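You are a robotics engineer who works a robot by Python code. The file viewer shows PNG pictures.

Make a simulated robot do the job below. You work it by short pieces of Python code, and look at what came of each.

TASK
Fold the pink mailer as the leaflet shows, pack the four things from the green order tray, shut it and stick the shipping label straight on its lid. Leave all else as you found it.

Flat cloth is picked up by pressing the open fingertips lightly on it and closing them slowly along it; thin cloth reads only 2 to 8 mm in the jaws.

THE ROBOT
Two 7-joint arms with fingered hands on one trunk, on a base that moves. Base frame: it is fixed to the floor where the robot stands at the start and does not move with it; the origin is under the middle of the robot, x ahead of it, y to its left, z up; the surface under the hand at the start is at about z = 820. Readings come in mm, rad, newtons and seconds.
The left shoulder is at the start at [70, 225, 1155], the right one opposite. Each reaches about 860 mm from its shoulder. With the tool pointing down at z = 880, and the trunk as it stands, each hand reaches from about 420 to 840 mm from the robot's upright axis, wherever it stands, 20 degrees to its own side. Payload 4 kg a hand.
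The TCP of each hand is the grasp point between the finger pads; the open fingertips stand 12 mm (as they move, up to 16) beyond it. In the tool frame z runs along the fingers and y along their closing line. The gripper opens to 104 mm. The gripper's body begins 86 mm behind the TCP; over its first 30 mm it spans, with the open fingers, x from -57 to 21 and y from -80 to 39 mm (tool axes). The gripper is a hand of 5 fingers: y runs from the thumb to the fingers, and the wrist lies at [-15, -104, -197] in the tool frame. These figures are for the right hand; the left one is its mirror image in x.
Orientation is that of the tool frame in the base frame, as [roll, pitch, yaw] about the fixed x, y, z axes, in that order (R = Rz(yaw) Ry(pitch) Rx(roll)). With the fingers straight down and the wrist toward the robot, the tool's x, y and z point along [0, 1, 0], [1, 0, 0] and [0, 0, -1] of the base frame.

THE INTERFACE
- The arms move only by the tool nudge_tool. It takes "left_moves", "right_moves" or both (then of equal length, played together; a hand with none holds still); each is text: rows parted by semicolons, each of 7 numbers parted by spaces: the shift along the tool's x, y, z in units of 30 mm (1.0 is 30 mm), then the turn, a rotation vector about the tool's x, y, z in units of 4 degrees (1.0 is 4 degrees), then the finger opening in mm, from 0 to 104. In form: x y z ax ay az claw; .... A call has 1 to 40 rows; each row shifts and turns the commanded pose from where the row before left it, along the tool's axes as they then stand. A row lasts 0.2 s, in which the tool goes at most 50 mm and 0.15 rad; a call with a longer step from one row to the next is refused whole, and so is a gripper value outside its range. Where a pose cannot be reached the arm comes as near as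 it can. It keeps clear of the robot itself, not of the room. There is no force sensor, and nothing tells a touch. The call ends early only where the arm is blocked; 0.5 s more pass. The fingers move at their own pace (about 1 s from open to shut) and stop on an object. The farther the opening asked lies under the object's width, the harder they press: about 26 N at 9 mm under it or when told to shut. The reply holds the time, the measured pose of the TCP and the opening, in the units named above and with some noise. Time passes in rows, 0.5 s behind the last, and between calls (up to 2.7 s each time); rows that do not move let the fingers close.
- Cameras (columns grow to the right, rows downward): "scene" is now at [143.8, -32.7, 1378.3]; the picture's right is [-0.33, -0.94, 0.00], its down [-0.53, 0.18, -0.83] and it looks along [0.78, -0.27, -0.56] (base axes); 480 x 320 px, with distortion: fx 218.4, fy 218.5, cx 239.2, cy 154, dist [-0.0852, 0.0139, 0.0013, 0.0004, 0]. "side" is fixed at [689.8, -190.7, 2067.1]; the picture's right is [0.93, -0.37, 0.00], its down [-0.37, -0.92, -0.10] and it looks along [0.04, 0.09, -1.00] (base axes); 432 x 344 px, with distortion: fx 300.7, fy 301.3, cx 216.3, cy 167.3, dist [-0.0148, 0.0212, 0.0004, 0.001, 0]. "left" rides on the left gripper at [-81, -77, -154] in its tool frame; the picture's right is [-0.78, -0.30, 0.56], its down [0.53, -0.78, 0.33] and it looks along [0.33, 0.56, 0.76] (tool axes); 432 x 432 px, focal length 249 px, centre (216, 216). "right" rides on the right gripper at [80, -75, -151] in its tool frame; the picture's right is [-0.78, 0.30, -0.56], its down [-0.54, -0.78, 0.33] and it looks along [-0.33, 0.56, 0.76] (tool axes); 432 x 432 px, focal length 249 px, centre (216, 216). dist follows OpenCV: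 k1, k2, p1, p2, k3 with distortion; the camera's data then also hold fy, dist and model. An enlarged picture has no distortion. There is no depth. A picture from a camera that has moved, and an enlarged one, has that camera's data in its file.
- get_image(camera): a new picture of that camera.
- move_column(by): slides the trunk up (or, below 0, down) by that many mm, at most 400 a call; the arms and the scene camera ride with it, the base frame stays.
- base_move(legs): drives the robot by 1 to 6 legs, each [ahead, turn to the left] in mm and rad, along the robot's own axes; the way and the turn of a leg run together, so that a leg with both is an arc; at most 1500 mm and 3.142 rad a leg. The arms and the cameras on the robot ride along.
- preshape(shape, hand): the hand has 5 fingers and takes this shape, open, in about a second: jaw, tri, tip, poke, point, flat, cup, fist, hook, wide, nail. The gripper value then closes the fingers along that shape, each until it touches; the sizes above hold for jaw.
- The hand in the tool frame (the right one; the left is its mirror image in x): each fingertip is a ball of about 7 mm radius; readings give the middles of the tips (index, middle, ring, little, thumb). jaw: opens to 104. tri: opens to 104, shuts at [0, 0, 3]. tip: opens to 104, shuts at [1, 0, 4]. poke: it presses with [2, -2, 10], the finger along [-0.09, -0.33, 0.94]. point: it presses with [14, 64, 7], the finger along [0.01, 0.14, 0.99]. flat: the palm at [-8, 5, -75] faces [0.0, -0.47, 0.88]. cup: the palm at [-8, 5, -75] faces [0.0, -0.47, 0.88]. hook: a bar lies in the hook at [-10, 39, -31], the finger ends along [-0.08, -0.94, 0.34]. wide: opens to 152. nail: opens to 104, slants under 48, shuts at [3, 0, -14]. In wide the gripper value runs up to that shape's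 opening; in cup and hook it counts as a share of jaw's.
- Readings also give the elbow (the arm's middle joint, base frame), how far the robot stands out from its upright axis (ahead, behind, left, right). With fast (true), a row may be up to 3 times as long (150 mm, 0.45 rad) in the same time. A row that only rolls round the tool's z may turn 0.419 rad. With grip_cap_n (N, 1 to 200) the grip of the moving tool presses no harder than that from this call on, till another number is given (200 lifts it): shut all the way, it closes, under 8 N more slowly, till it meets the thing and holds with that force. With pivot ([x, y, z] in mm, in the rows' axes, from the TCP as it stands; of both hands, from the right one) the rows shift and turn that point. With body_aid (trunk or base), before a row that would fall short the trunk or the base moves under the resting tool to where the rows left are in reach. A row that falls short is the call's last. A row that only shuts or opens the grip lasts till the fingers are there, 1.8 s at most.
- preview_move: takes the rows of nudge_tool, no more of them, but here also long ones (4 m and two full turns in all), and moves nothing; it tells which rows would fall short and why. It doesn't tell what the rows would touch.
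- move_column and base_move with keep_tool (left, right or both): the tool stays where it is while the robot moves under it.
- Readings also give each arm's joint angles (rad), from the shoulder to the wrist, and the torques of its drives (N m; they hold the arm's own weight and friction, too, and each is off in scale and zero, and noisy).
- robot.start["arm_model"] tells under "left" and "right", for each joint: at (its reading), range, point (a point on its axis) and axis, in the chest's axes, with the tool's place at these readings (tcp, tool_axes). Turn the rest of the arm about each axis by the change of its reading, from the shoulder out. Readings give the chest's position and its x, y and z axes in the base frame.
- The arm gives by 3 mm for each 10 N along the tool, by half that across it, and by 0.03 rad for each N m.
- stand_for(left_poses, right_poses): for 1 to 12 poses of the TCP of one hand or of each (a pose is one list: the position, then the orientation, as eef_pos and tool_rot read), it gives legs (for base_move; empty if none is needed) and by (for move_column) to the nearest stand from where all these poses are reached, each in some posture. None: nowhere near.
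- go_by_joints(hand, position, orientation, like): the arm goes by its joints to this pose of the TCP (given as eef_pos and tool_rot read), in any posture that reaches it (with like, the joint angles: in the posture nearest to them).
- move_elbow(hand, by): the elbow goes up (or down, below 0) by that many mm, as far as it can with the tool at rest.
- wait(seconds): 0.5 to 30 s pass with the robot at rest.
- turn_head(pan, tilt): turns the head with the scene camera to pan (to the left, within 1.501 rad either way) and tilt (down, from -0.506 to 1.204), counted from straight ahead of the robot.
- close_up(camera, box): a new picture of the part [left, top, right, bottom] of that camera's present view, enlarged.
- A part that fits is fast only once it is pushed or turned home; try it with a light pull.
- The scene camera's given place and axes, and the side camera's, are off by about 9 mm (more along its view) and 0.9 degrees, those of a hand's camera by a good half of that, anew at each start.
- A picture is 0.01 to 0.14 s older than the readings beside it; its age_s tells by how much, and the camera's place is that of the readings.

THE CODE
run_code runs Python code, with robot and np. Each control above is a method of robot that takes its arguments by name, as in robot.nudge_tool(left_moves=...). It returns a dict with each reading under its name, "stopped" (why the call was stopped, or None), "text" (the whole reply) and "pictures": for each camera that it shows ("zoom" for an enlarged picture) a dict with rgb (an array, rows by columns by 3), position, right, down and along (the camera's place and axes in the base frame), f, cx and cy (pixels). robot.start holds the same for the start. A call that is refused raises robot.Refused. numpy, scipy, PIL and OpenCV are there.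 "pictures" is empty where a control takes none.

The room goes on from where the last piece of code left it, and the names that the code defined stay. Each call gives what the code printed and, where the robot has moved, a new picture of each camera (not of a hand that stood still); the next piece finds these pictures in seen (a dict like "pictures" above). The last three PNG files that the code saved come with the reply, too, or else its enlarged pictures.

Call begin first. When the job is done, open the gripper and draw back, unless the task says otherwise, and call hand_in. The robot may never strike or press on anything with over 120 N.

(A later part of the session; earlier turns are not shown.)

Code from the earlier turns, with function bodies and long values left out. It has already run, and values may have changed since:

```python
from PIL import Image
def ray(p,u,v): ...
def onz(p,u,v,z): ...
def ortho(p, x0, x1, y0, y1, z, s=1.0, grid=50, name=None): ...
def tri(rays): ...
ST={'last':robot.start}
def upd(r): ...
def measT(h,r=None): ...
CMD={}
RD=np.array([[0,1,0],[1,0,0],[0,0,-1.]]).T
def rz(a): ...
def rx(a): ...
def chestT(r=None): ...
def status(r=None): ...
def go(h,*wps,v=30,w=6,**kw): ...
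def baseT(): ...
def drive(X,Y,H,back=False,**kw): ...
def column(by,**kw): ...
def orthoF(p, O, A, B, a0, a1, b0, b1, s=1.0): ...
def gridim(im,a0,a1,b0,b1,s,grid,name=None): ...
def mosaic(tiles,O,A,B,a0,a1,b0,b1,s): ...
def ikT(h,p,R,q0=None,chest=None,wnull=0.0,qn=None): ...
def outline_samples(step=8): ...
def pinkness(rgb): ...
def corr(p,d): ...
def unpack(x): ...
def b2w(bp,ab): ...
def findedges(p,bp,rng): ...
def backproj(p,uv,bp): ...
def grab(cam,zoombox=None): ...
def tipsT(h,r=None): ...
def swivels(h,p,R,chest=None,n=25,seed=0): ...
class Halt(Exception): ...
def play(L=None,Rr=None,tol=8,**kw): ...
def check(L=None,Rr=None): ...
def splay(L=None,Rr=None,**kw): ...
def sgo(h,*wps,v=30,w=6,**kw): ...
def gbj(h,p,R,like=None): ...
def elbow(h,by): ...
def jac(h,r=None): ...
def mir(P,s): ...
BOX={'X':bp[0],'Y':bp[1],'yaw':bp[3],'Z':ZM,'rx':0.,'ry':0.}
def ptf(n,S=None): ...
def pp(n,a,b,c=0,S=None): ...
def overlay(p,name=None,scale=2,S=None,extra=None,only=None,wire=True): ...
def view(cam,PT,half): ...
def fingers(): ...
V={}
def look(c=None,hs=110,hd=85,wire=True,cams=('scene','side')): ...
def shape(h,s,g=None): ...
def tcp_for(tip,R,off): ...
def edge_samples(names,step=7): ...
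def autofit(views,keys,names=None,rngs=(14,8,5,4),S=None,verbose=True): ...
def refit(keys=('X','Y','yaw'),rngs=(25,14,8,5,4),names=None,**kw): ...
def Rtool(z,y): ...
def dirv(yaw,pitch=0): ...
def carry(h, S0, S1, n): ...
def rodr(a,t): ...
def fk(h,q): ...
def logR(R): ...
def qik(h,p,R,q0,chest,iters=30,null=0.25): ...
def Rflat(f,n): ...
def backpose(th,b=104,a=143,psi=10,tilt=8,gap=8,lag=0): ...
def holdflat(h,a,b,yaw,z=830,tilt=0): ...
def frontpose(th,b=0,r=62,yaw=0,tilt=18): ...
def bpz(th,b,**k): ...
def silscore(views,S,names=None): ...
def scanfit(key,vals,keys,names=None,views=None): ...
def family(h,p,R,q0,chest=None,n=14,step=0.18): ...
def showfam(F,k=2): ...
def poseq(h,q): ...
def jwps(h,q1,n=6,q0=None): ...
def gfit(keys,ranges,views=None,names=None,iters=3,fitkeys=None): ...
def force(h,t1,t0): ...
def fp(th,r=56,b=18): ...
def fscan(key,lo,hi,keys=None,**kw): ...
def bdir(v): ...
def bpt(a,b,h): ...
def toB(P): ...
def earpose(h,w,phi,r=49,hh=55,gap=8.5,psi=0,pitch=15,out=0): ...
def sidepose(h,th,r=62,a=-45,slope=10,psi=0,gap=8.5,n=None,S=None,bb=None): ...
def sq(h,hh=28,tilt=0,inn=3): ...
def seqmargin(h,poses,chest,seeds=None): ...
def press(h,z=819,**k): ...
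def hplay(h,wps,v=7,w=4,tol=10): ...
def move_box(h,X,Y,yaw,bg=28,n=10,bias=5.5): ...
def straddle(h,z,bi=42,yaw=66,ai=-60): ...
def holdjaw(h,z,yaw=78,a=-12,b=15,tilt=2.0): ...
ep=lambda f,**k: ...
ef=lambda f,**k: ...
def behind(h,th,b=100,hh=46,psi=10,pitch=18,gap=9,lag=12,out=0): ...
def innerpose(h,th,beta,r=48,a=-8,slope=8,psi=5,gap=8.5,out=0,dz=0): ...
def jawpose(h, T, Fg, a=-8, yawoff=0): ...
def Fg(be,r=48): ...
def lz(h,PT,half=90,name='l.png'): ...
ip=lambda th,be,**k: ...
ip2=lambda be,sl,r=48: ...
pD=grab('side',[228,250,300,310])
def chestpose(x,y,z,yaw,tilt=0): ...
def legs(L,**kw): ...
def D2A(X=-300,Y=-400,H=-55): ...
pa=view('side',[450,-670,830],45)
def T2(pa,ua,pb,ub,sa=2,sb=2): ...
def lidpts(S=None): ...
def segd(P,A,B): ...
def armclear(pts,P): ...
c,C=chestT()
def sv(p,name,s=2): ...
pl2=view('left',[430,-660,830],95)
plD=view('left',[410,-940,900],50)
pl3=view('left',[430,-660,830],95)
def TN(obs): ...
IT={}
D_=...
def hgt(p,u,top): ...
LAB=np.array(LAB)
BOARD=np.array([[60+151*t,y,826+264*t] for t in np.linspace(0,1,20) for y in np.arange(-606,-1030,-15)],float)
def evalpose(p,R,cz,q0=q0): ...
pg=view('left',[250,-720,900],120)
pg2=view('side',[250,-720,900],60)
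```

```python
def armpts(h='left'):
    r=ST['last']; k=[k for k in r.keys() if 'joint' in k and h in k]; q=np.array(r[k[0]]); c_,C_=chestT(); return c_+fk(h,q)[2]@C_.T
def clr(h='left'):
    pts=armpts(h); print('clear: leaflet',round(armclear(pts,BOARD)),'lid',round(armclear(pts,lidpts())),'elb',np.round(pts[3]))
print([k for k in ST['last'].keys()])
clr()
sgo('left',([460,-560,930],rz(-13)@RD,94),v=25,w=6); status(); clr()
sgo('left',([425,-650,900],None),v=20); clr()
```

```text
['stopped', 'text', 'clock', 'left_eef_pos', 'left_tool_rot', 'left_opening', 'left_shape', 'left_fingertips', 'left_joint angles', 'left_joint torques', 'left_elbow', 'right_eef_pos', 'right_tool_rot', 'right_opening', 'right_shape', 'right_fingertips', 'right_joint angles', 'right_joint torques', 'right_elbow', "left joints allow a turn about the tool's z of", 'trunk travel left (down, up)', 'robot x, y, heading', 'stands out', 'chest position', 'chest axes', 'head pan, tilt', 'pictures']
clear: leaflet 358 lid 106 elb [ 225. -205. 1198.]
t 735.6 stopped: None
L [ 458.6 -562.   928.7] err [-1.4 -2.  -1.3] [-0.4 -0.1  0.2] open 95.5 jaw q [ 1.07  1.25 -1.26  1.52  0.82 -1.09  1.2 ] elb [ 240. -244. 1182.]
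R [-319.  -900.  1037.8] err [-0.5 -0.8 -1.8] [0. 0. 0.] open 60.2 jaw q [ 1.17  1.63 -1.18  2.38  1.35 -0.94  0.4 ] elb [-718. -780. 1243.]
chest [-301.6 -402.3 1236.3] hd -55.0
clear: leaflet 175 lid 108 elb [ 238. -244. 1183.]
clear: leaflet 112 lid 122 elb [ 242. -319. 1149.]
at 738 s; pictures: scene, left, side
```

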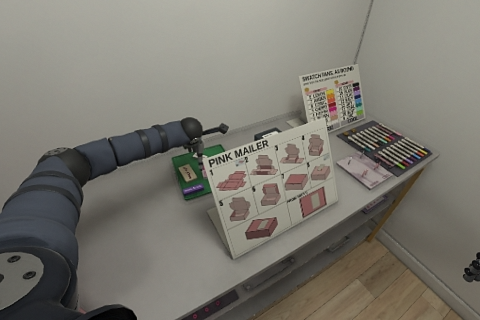

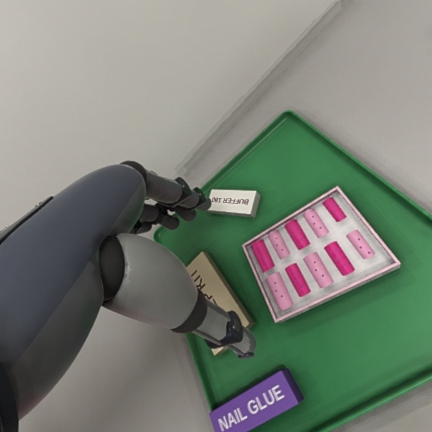

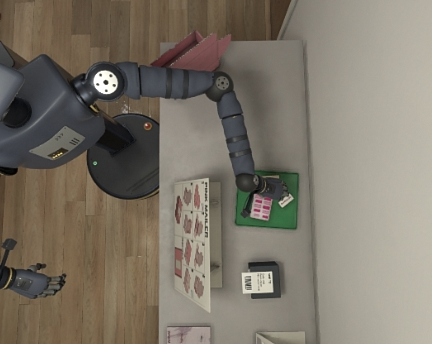

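```python
pl4=grab('left'); 
for u in [(245,244),(337,186),(400,264),(277,321)]: print(onz(pl4,*u,837))
Rs=rz(-12.6)@RD; ps=np.array([407,-701,0])-5*Rs[:,0]
sgo('left',(ps+[0,0,868],Rs,94),v=15); status(); clr(); print(tipsT('left'))
pl5=grab('left'); overlay(pl5,'a.png',wire=False,extra=fingers())
```

```text
[ 455.  -665.3  837. ]
[ 435.  -760.7  837. ]
[ 360.9 -744.2  837. ]
[ 382.4 -647.9  837. ]
t 739.5 stopped: None
L [ 407.6 -706.   866.7] err [ 1.7 -0.1 -1.3] [-0.   0.3  0.2] open 95.5 jaw q [ 1.07  0.81 -1.27  1.25  0.64 -1.18  1.34] elb [ 229. -372. 1125.]
R [-319.1 -899.9 1037.9] err [-0.7 -0.8 -1.7] [0. 0. 0.] open 60.2 jaw q [ 1.17  1.63 -1.18  2.38  1.35 -0.94  0.4 ] elb [-718. -780. 1243.]
chest [-301.7 -402.2 1236.3] hd -55.0
clear: leaflet 79 lid 138 elb [ 231. -376. 1126.]
[[ 459.6 -724.7  862.1]
 [ 463.4 -706.6  863.2]
 [ 467.6 -691.   864.9]
 [ 468.8 -676.2  884. ]
 [ 354.1 -693.7  863.8]]
at 739 s; pictures: scene, left, side, a.png
```

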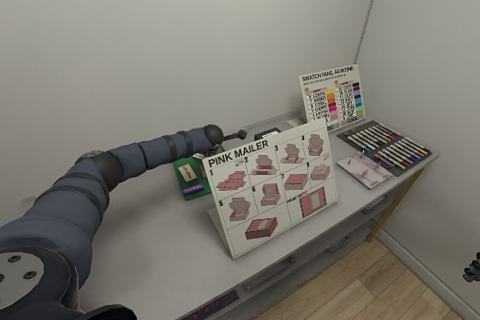

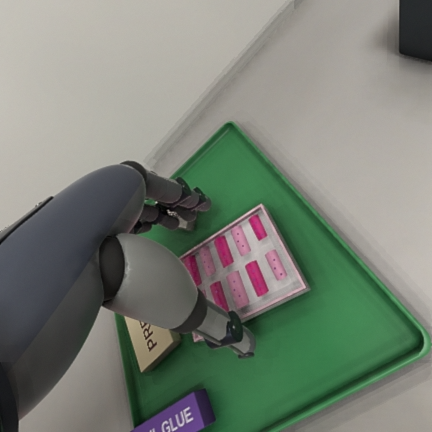

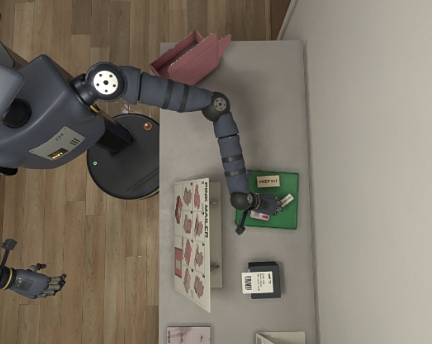

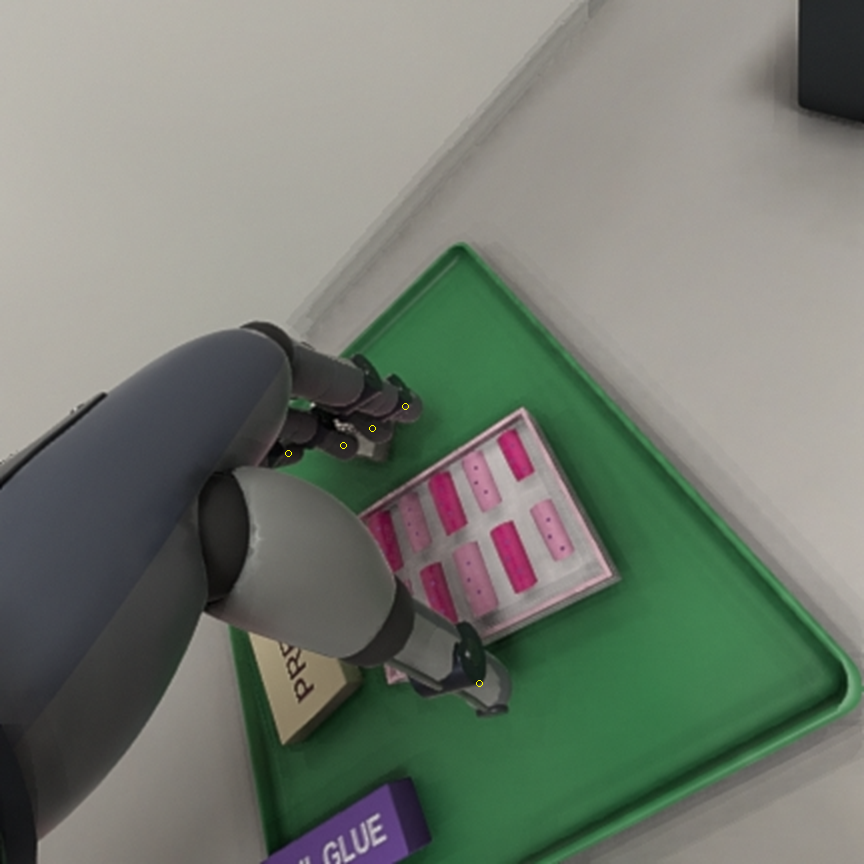

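```python
def tq(h='left'): return np.array(ST['last'][h+'_joint torques'])
ps=np.array([407,-703,0])-5*Rs[:,0]
sgo('left',(ps+[0,0,852],Rs,86),v=8); t0=tq(); print(tipsT('left'),measT('left')[0])
for z in (843,839,837):
    go('left',(ps+[0,0,z],),v=5); print(z,measT('left')[0],force('left',tq(),t0),tipsT('left')[:,2])
lz('left',ps+[0,0,830],110,'a.png')
```

```text
[[ 451.9 -724.3  845.2]
 [ 457.2 -708.8  847. ]
 [ 462.3 -692.1  850. ]
 [ 465.5 -676.6  866.4]
 [ 359.  -698.2  848. ]] [ 406.1 -708.   851.4]
843 [ 407.  -706.6  841.9] [ 2.1 -2.8 -3.6] [835.7 837.5 840.5 855.6 839.1]
839 [ 407.2 -707.2  838.5] [ 0.2 -0.7 -0.9] [832.2 834.8 837.1 852.2 835.7]
837 [ 406.7 -707.   838. ] [ 0.  -0.5  0.3] [831.7 833.7 836.6 851.7 834.5]
at 743 s; pictures: scene, left, side, a.png
```

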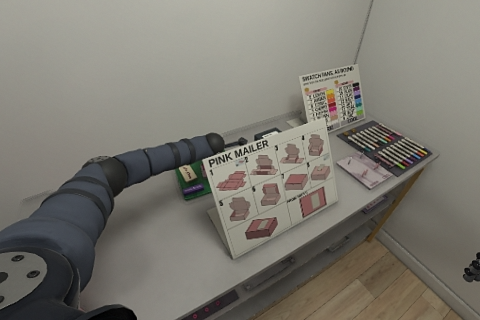

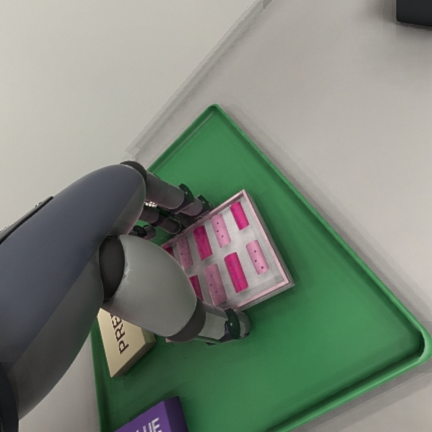

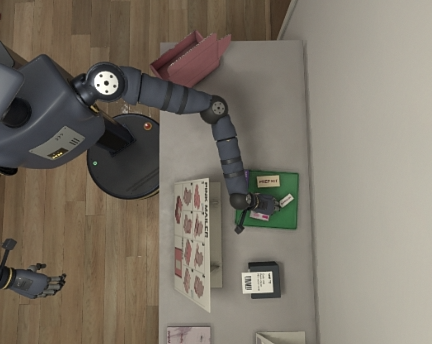

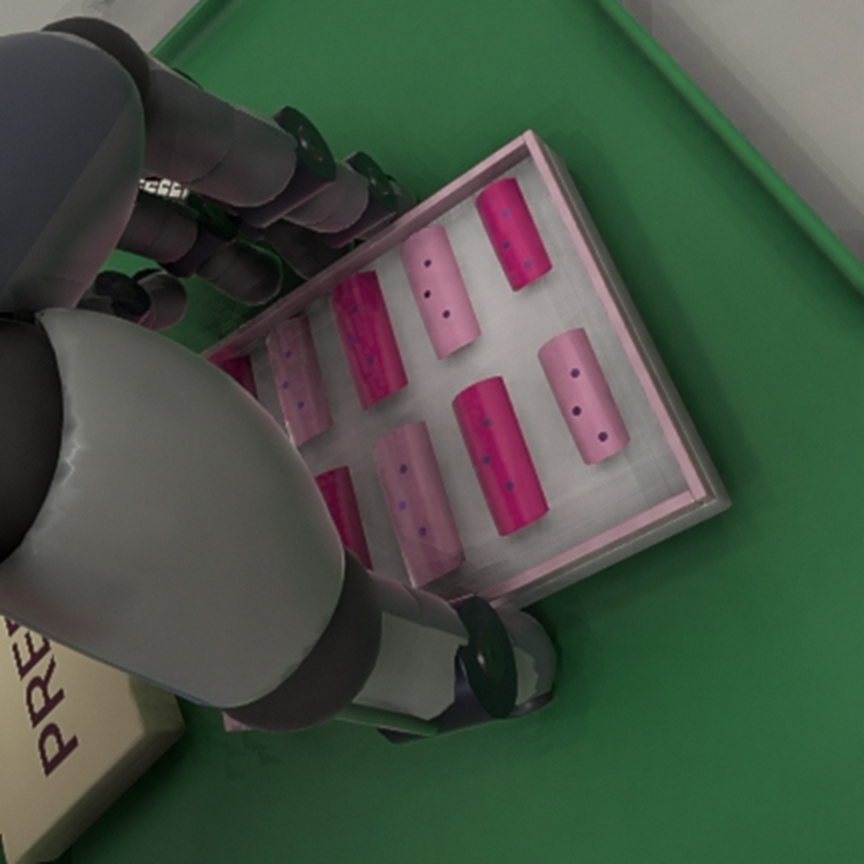

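```python
go('left',(ps+[0,0,836.5],None,86),v=5)
go('left',(None,None,0),grip_cap_n=14); print(ST['last']['left_opening'],tipsT('left'))
sgo('left',(ps+[0,0,850],),v=5); sgo('left',(ps+[5,10,880],),v=10); status(); print(tipsT('left'))
lz('left',ps+[0,0,870],130,'a.png')
```

```text
71.6 [[ 447.7 -723.   832.2]
 [ 451.8 -706.5  832.7]
 [ 456.2 -689.5  836.8]
 [ 452.8 -676.3  848.9]
 [ 365.1 -698.7  834.5]]
t 746.5 stopped: None
L [ 410.4 -698.8  880. ] err [-0.5 -1.   0. ] [-0.1  0.4  0.1] open 69.7 jaw q [ 1.07  0.84 -1.25  1.28  0.65 -1.2   1.32] elb [ 233. -366. 1133.]
R [-319.  -899.6 1037.9] err [-0.6 -0.4 -1.7] [0. 0. 0.] open 60.2 jaw q [ 1.17  1.63 -1.19  2.38  1.33 -0.93  0.4 ] elb [-718. -776. 1248.]
chest [-301.5 -399.1 1237.3] hd -55.0
[[ 450.3 -714.4  874.9]
 [ 454.3 -697.8  875.4]
 [ 458.9 -681.2  880.5]
 [ 455.6 -666.6  891. ]
 [ 370.  -689.6  877.1]]
at 746 s; pictures: scene, left, side, a.png
```

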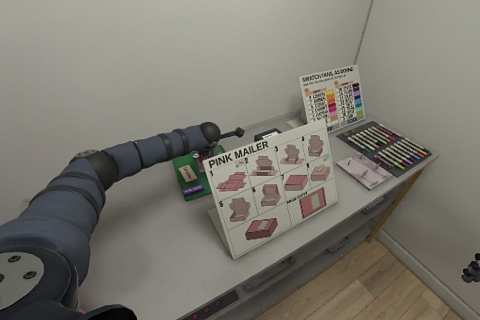

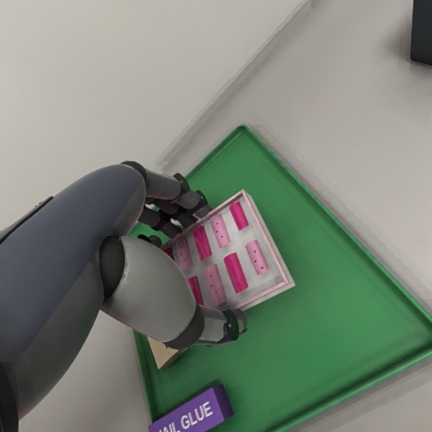

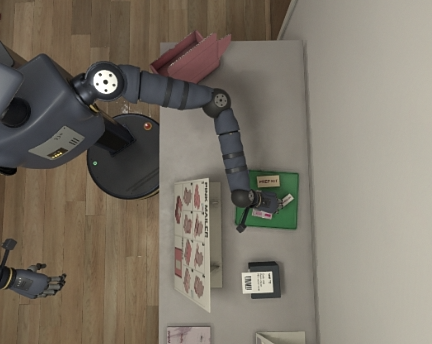

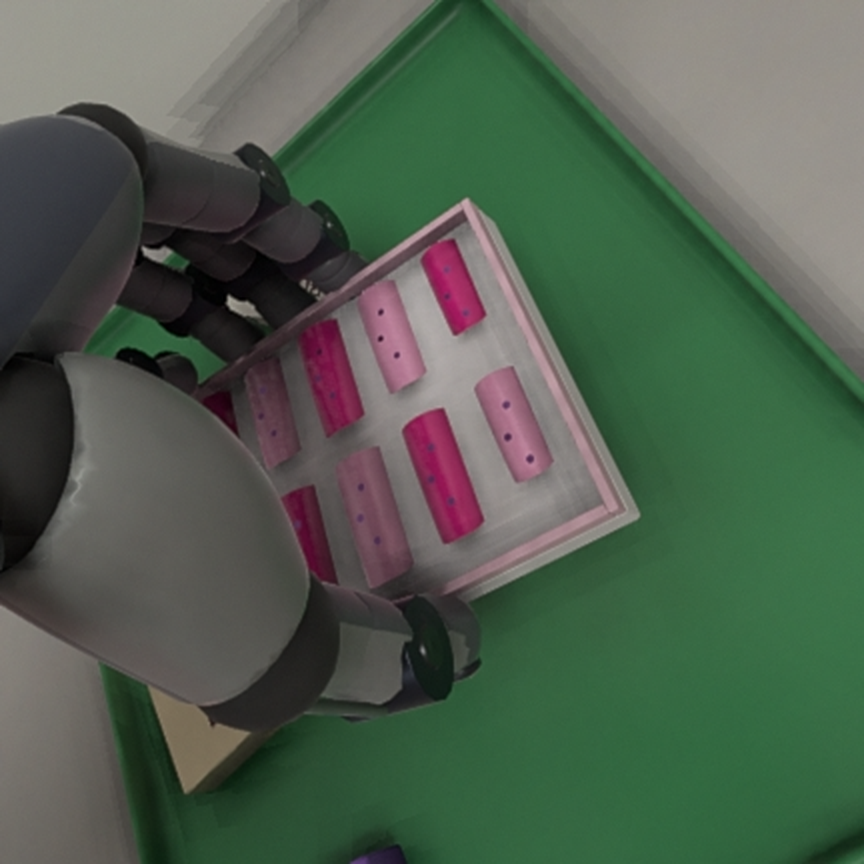

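```python
g0=grab('left')
sgo('left',([440,-600,900],rz(-30)@RD),([440,-540,900],rz(-60)@RD),v=20,w=5); clr()
upd(robot.wait(seconds=10))
g1=grab('left'); print(ST['last']['left_opening'])
cv=np.concatenate([g0['rgb'][150:370,130:330],g1['rgb'][150:370,130:330]],1); Image.fromarray(cv).resize((1200,660),Image.LANCZOS).save('a.png')
```

```text
clear: leaflet 252 lid 100 elb [ 225. -202. 1192.]
69.1
at 759 s; pictures: scene, left, side, a.png
```

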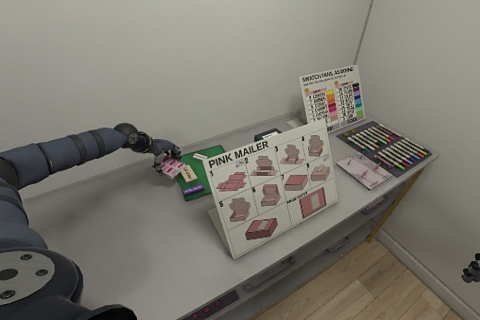

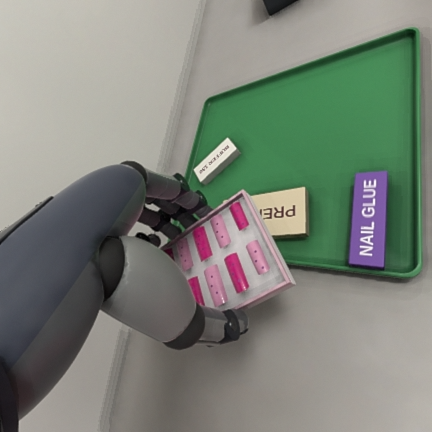

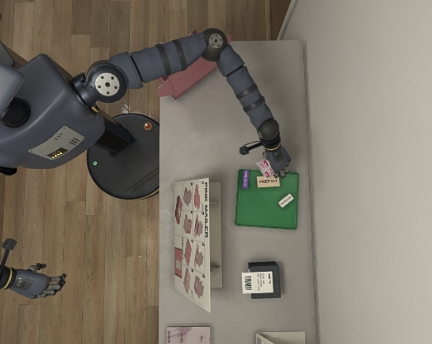

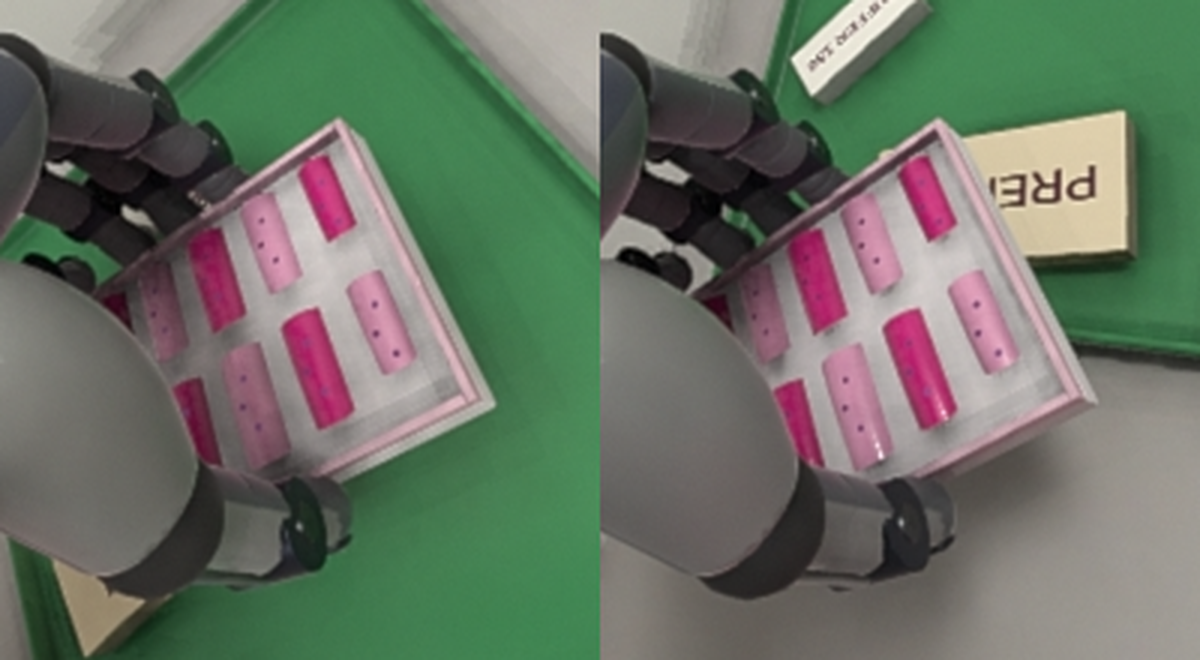

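```python
def A2E(Y=230,X=-303,H=-55):
    x,y,h=baseT(); a=np.degrees(np.arctan2(y-Y,x-X))
    legs([(0,a-h)]); x,y,h=baseT(); a=np.degrees(np.arctan2(y-Y,x-X))
    legs([(0,a-h),(-np.hypot(X-x,Y-y),0),(0,H-a)])
def E2A(Y=-401,X=-302,H=-55):
    x,y,h=baseT(); a=np.degrees(np.arctan2(Y-y,X-x))
    legs([(0,a-h)]); x,y,h=baseT(); a=np.degrees(np.arctan2(Y-y,X-x))
    legs([(0,a-h),(np.hypot(X-x,Y-y),0),(0,H-a)])
def tocarry():
    column(1380-chestT()[0][2]); p,R,g=CMD['left']
    sgo('left',([400,-540,1200],rz(-75)@RD),chestpose(440,230,-170,-35),v=30); clr()
print(CMD['left'][2]); tocarry(); print(CMD['left'][2]); status()
```

```text
0.0
clear: leaflet 333 lid 257 elb [ 237. -231. 1354.]
0.0
t 765.2 stopped: None
L [ 137.7 -630.6 1212.3] err [-2.5 -0.4  2.2] [-0.1  0.1 -0.1] open 68.6 jaw q [ 1.18  1.31 -1.04  2.28  1.36 -1.14  0.37] elb [ 236. -231. 1351.]
R [-318.4 -901.1 1180.2] err [-0.  -0.8  1.1] [-0.  0.  0.] open 60.2 jaw q [ 1.15  1.63 -1.19  2.38  1.32 -0.92  0.4 ] elb [-714. -780. 1392.]
chest [-301.6 -401.4 1383.8] hd -55.0
at 765 s; pictures: scene, right, left, side
```

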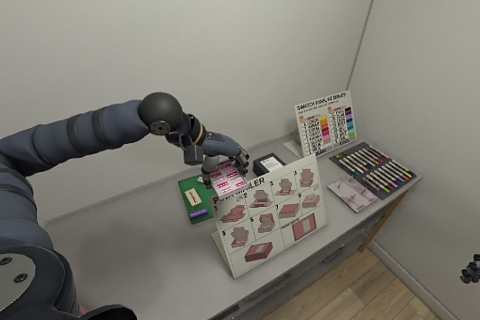

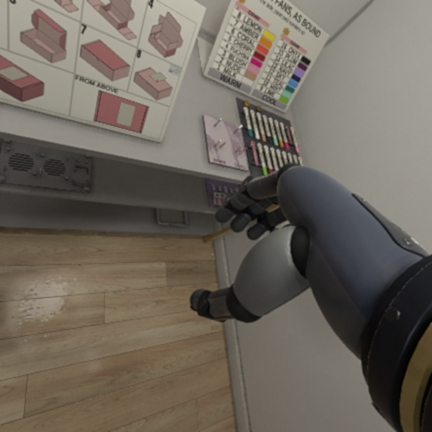

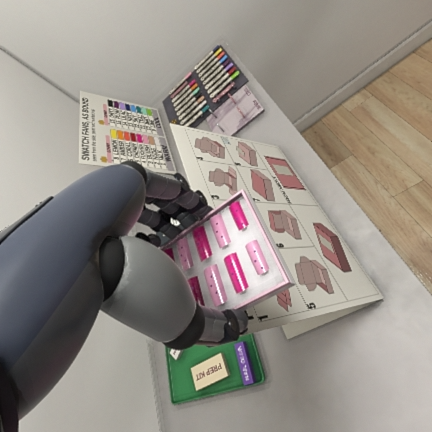

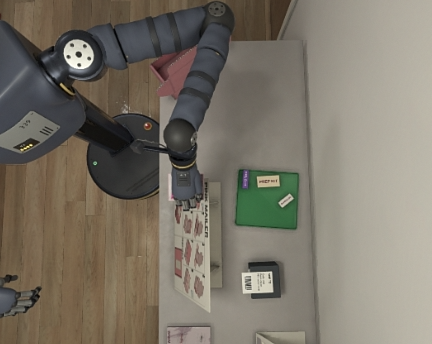

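```python
A2E(); status()
upd(robot.turn_head(pan=0.2,tilt=1.0))
look(c=pp('base',20,0,60),hs=90,hd=70)
# reach check for placing
c,C=chestT()
for a_,b_ in ((2,-38),(2,42)):
  for z in (837,950):
    p=bpt(a_,b_,0); p[2]=z; q,m,pts=qik('left',p,rz(BOX['yaw']-88)@RD,np.array(ST['last']['left_joint angles']),(c,C),iters=50)
    print(round(m,2),np.round(q,2),'elb',np.round(toB(pts[3])),'wr',np.round(toB(pts[5])),round(armclear(pts,lidpts())))
```

```text
base [-301.3 -400.4  -89.8] None
base [-303.5  214.3  -54.3] None
t 773.0 stopped: None
L [ 135.1  -10.2 1210.9] err [0. 0. 0.] [0. 0. 0.] open 68.9 jaw q [ 1.18  1.3  -1.04  2.28  1.37 -1.14  0.37] elb [ 229.  391. 1354.]
R [-317.7 -285.7 1180.3] err [0. 0. 0.] [0. 0. 0.] open 60.2 jaw q [ 1.15  1.63 -1.19  2.38  1.32 -0.92  0.4 ] elb [-717. -169. 1393.]
chest [-309.   212.8 1383.6] hd -54.2
0.48 [ 0.8  0.5 -1.4  1.1  1.7 -0.8 -1.3] elb [-211.  226.  356.] wr [ 13.  67. 212.] 65
0.65 [ 0.9  0.7 -1.4  1.4  1.6 -0.9 -1. ] elb [-204.  274.  405.] wr [ 13.  67. 325.] 72
0.61 [ 0.8  0.6 -1.3  1.1  1.8 -0.9 -1.4] elb [-232.  264.  361.] wr [ 13. 147. 212.] 64
0.8 [ 0.9  0.8 -1.3  1.4  1.7 -1.  -1.1] elb [-234.  313.  413.] wr [ 13. 147. 325.] 89
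at 774 s; pictures: scene, right, left, side, scene_v.png, side_v.png
```

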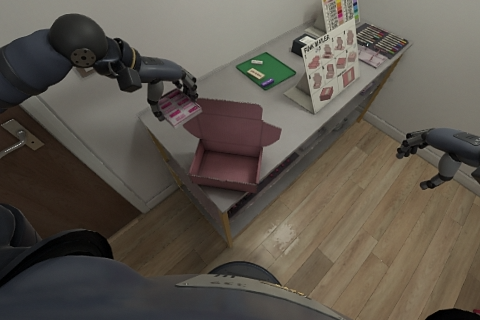

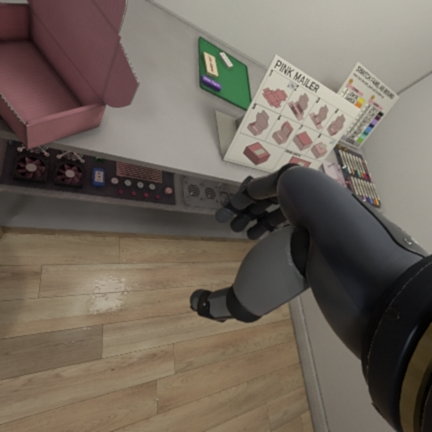

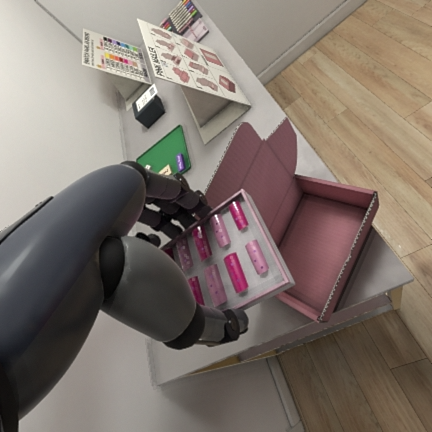

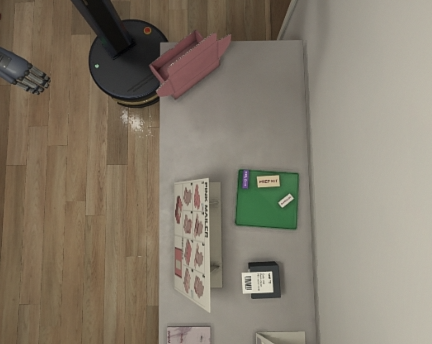

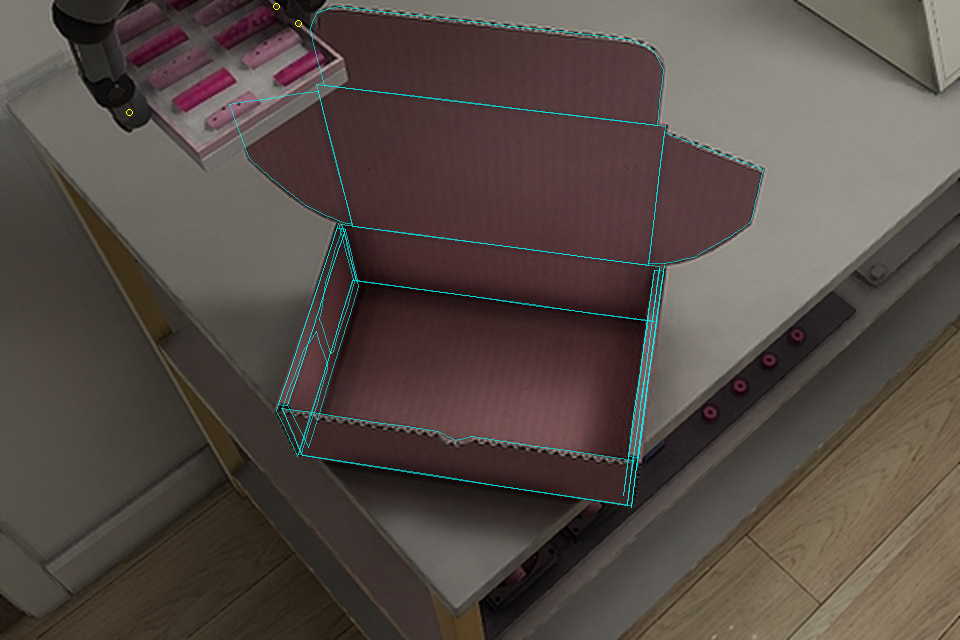

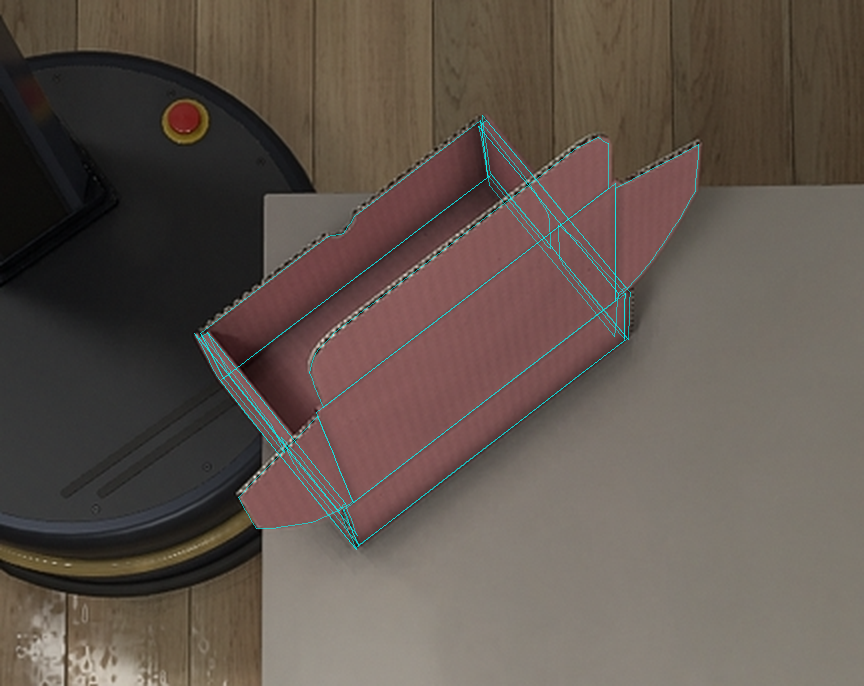

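```python
def bz(a,b,z): p=bpt(a,b,0); p[2]=z; return p
Rb=rz(BOX['yaw']-88)@RD
sgo('left',(bz(-25,0,1180),Rb),(bz(-15,-20,1000),Rb),(bz(2,-38,920),Rb,None,15),v=25,w=6); status(); clr()
print(toB(tipsT('left')))
look(c=pp('base',20,0,60),hs=70,hd=70,cams=('scene',)); pl=grab('left'); overlay(pl,'a.png',extra=fingers())
```

```text
t 779.3 stopped: None
L [  76.2 -139.4  921.9] err [-0.5  0.7  1.9] [0.1 0.3 0.1] open 68.9 jaw q [ 0.83  0.61 -1.24  1.37  1.57 -0.92 -1.02] elb [ 180.  213. 1201.]
R [-317.5 -285.5 1180.5] err [0.2 0.2 0.2] [-0.1 -0.1  0. ] open 60.2 jaw q [ 1.15  1.63 -1.19  2.38  1.32 -0.92  0.4 ] elb [-718. -169. 1391.]
chest [-307.3  213.2 1384.9] hd -54.2
clear: leaflet 525 lid 64 elb [ 181.  216. 1200.]
[[ -3.  -81.2  95.8]
 [ 13.2 -80.3  95.2]
 [ 30.1 -79.5  98.6]
 [ 44.1 -75.4 110.4]
 [ -0.    3.4  96.2]]
at 779 s; pictures: scene, left, side, scene_v.png, a.png
```

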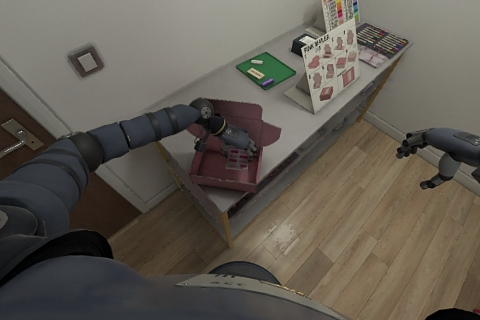

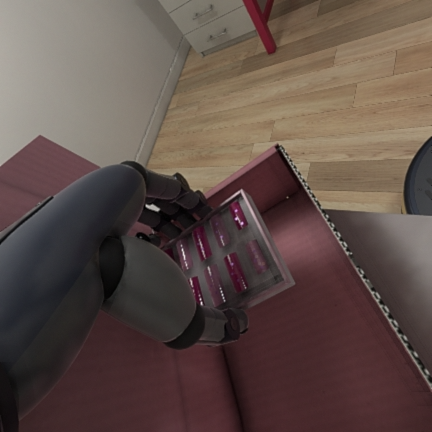

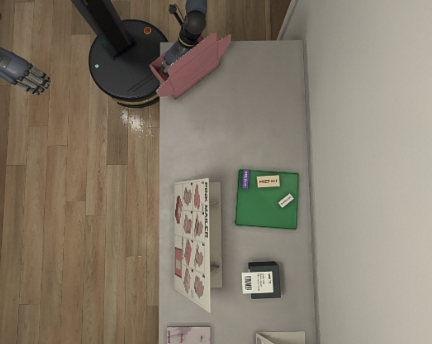

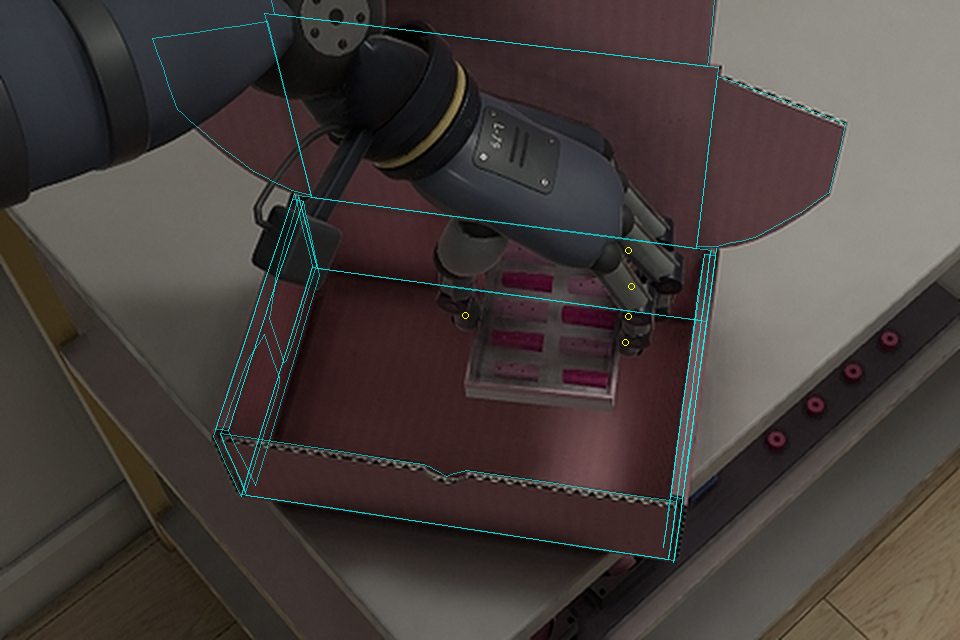

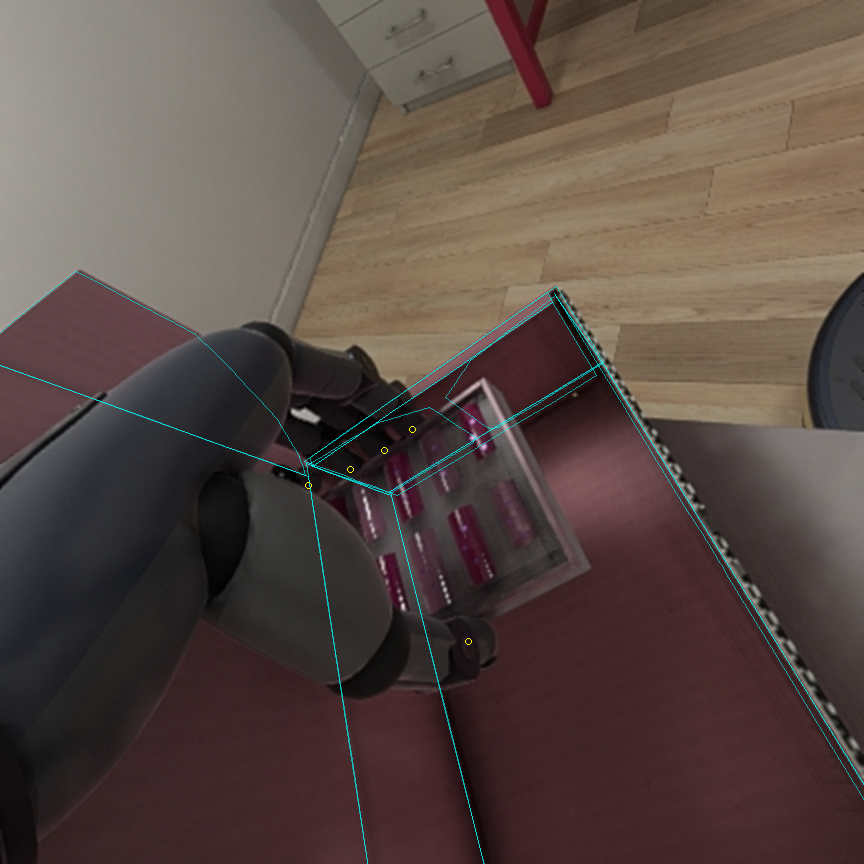

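```python
sgo('left',(bz(4,-36,848),),v=12); t0=tq()
for z in (840,836.5):
    go('left',(bz(4,-36,z),),v=5); print(z,measT('left')[0],force('left',tq(),t0),tipsT('left')[:,2])
go('left',(None,None,82)); print(ST['last']['left_opening'],toB(tipsT('left')))
sgo('left',(bz(4,-36,860),None,82,8),(bz(2,-33,930),),(bz(-25,0,1050),),v=20)
look(c=pp('base',20,0,60),hs=70,hd=70,cams=('scene',))
```

```text
840 [  79.9 -140.2  840.5] [-0.3  0.7  1. ] [836.9 836.3 839.7 851.6 837.3]
836.5 [  79.8 -140.5  838.3] [-0.7 -0.8 -1.6] [834.7 834.1 837.5 849.4 835.1]
80.3 [[ -0.4 -83.6  12. ]
 [ 17.4 -83.9  11.8]
 [ 33.  -83.3  14.4]
 [ 48.2 -81.6  30.6]
 [  2.6  13.4  13.2]]
at 787 s; pictures: scene, left, side, scene_v.png
```

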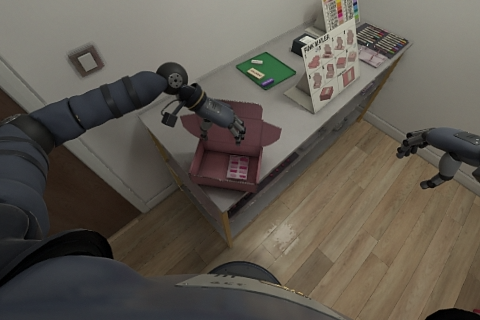

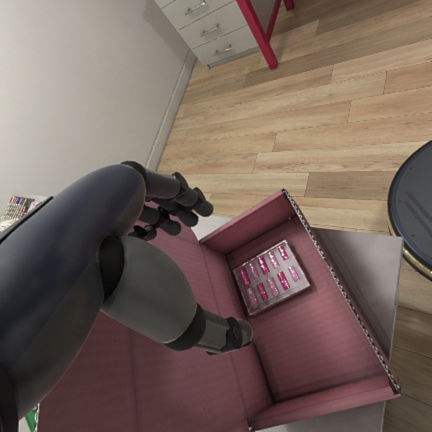

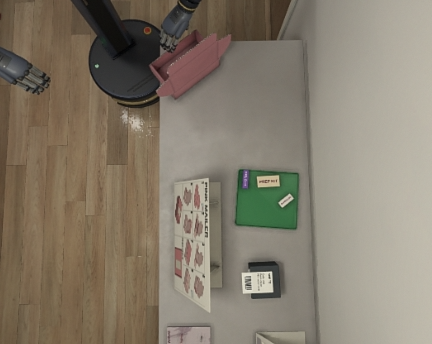

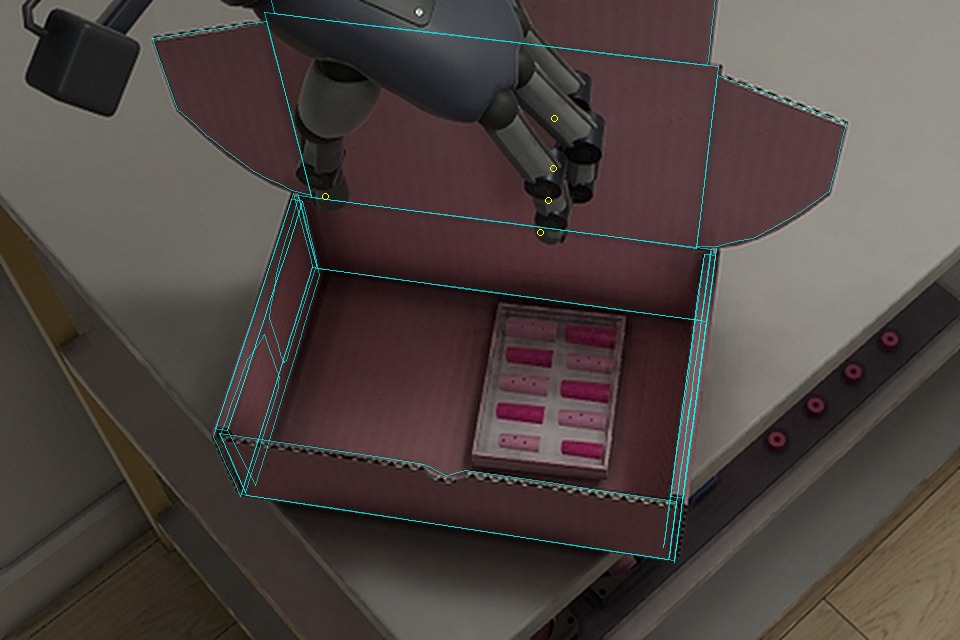

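```python
print([toB(onz(V['scene'],u[0]/2-.5,u[1]/2-.5,836)) for u in [(497,305),(627,318),(607,473),(472,459)]])
def toTray(cz=1240,Y=-401):
    p,R,g=CMD['left']; sgo('left',(np.r_[p[:2],1190],),chestpose(440,230,-170,-35),v=35)
    E2A(Y=Y)
    sgo('left',([300,-570,1215],rz(-90)@RD),([430,-590,1200],rz(-90)@RD),v=35)
    column(cz-chestT()[0][2]); clr()
toTray()
upd(robot.turn_head(pan=0.45,tilt=0.7))
Rk=rz(-88)@RD; pk=np.array([438.5,-600.5,0])-5*Rk[:,0]
sgo('left',(pk+[0,0,890],Rk,62),v=25); status(); clr()
pl=grab('left'); overlay(pl,'a.png',wire=False,extra=np.r_[fingers(),IT['kit']*[1,1,0]+[-1.5,2,837]])
```

```text
[array([60.1,  2.2, 13.5]), array([ 63.4, -74.7,  13.5]), array([-37.7, -78.2,  13.5]), array([-41.3,  -3.3,  13.5])]
base [-313.   212.7  -89.5] None
base [-296.9 -402.3  -55.4] None
clear: leaflet 299 lid 126 elb [ 245. -252. 1207.]
t 807.3 stopped: None
L [ 434.3 -599.6  887.6] err [ 0.8  1.1 -2.4] [-0.1 -0.1 -0.4] open 62.4 jaw q [ 0.88  1.14 -1.03  1.11  1.87 -0.89 -0.89] elb [ 242. -272. 1151.]
R [-320.5 -902.3 1041.1] err [ 0.3  1.3 -0.6] [ 0.   0.  -0.1] open 60.2 jaw q [ 1.15  1.64 -1.18  2.39  1.33 -0.92  0.4 ] elb [-714. -776. 1250.]
chest [-297.5 -403.9 1242.7] hd -55.6
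clear: leaflet 250 lid 107 elb [ 240. -272. 1153.]
at 807 s; pictures: scene, right, left, side, a.png
```

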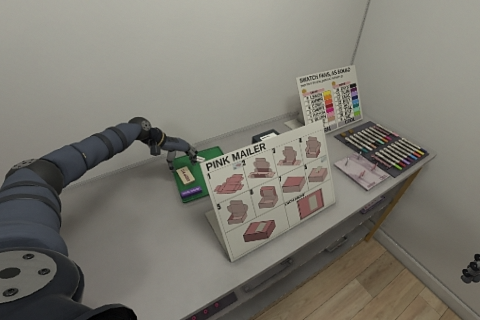

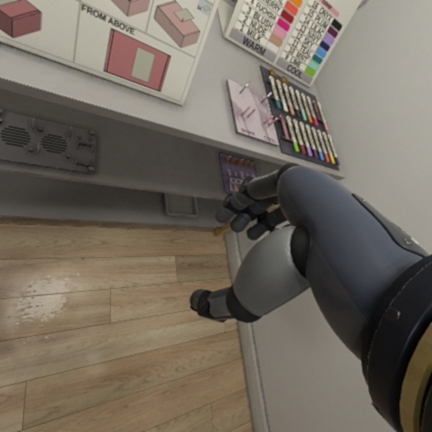

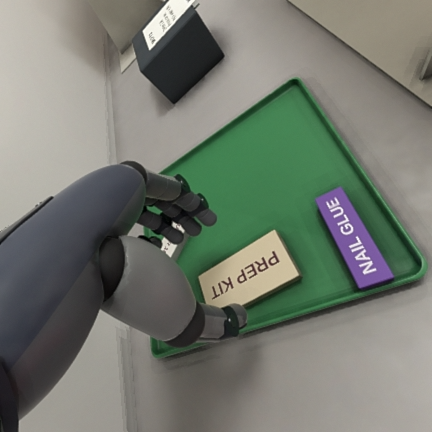

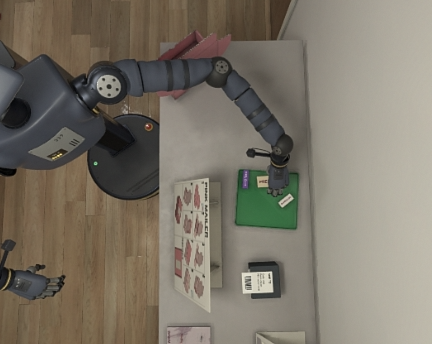

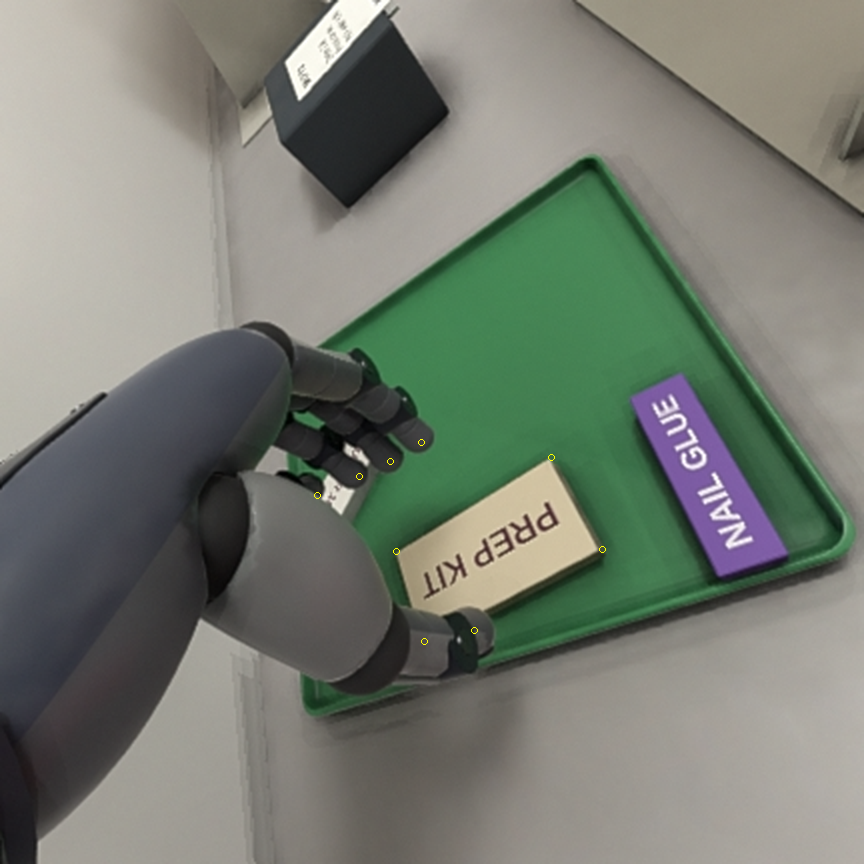

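```python
for u in [(500,660),(560,636),(640,606),(720,580),(800,565),(840,545)]: print(u,onz(pl,u[0]/2-.5,u[1]/2-.5,833))
print([onz(pl,u[0]/2-.5,u[1]/2-.5,842) for u in [(632,395),(683,374),(789,556),(721,577)]])
z_=view('left',[400,-570,830],70); sv(z_,'a.png')
ortho(pl,310,520,-650,-530,833,s=4,grid=10,name='b.png')
```

```text
(500, 660) [ 451.8 -557.7  833. ]
(560, 636) [ 423.3 -557.3  833. ]
(640, 606) [ 389.8 -556.1  833. ]
(720, 580) [ 361.  -553.9  833. ]
(800, 565) [ 337.4 -549.   833. ]
(840, 545) [ 324.5 -550.   833. ]
[array([ 352. , -628.8,  842. ]), array([ 332.1, -625.5,  842. ]), array([ 339.1, -551.5,  842. ]), array([ 359.8, -553.4,  842. ])]
at 807 s; pictures: a.png, b.png
```

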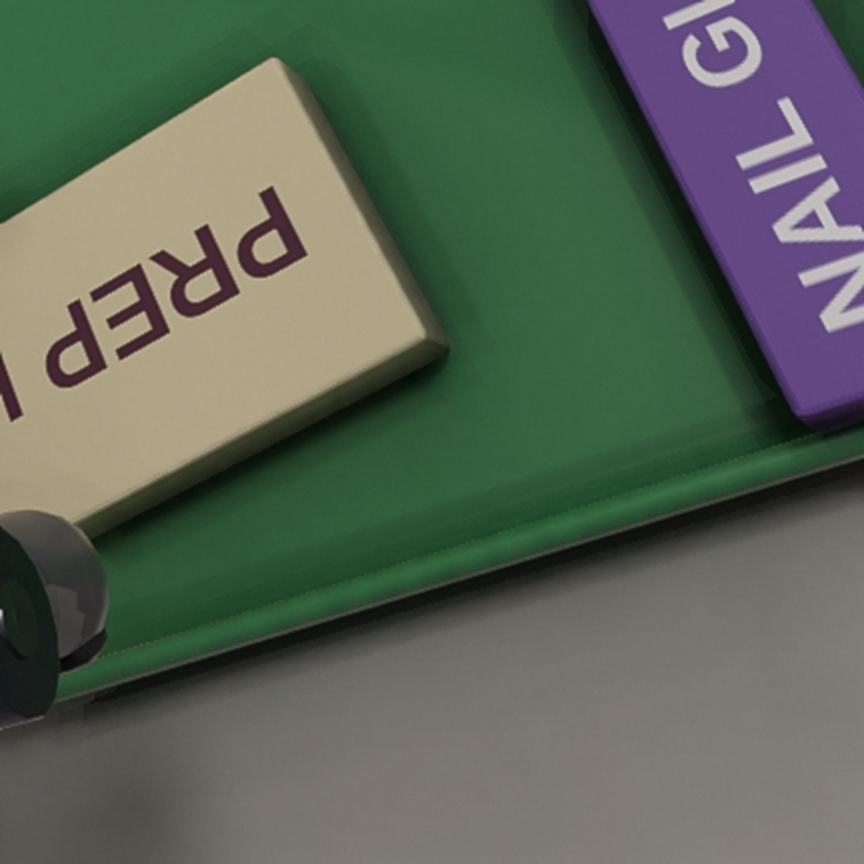

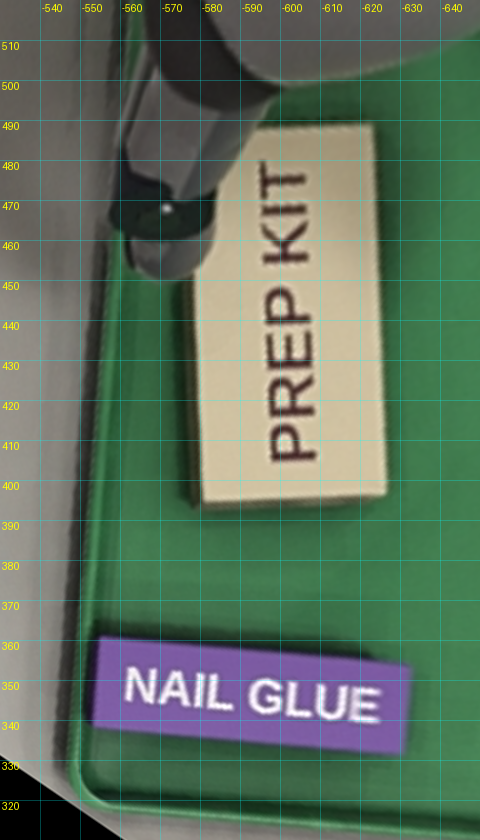

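```python
pk=np.array([431,-605.5,0])
sgo('left',(pk+[0,0,853],Rk,56),v=12); t0=tq(); print(tipsT('left'))
d_=-569.5-tipsT('left')[4,1]; print(d_); pk[1]+=np.clip(d_,-3,3)
for z in (843,839,837):
    go('left',(pk+[0,0,z],),v=5); print(z,measT('left')[0],force('left',tq(),t0),tipsT('left')[:,2])
lz('left',pk+[0,0,830],110,'a.png')
go('left',(None,None,0),grip_cap_n=14); print(ST['last']['left_opening'],tipsT('left'))
sgo('left',(pk+[0,0,850],),v=5); sgo('left',(pk+[0,0,880],),v=10); print(ST['last']['left_opening'])
lz('left',pk+[0,0,870],110,'b.png')
```

```text
[[ 425.7 -641.2  847.9]
 [ 443.2 -641.7  847.1]
 [ 459.7 -641.3  851.7]
 [ 474.6 -643.9  864.2]
 [ 430.  -570.8  848.1]]
1.3448643731936727
843 [ 430.2 -604.4  843.1] [-0.3  1.2  1.2] [839.5 838.7 841.6 855.8 839.7]
839 [ 431.7 -605.9  838.3] [ 1.2 -0.6 -1.3] [834.7 833.9 836.8 851.  834.9]
837 [ 430.8 -607.1  836.5] [0.  1.2 1.4] [833.  832.2 835.1 849.3 833. ]
41.4 [[ 425.3 -634.8  832.5]
 [ 442.1 -632.   832.9]
 [ 458.8 -629.6  834.6]
 [ 473.3 -631.9  848.8]
 [ 428.7 -578.6  833.5]]
37.8
at 814 s; pictures: scene, left, side, a.png, b.png
```

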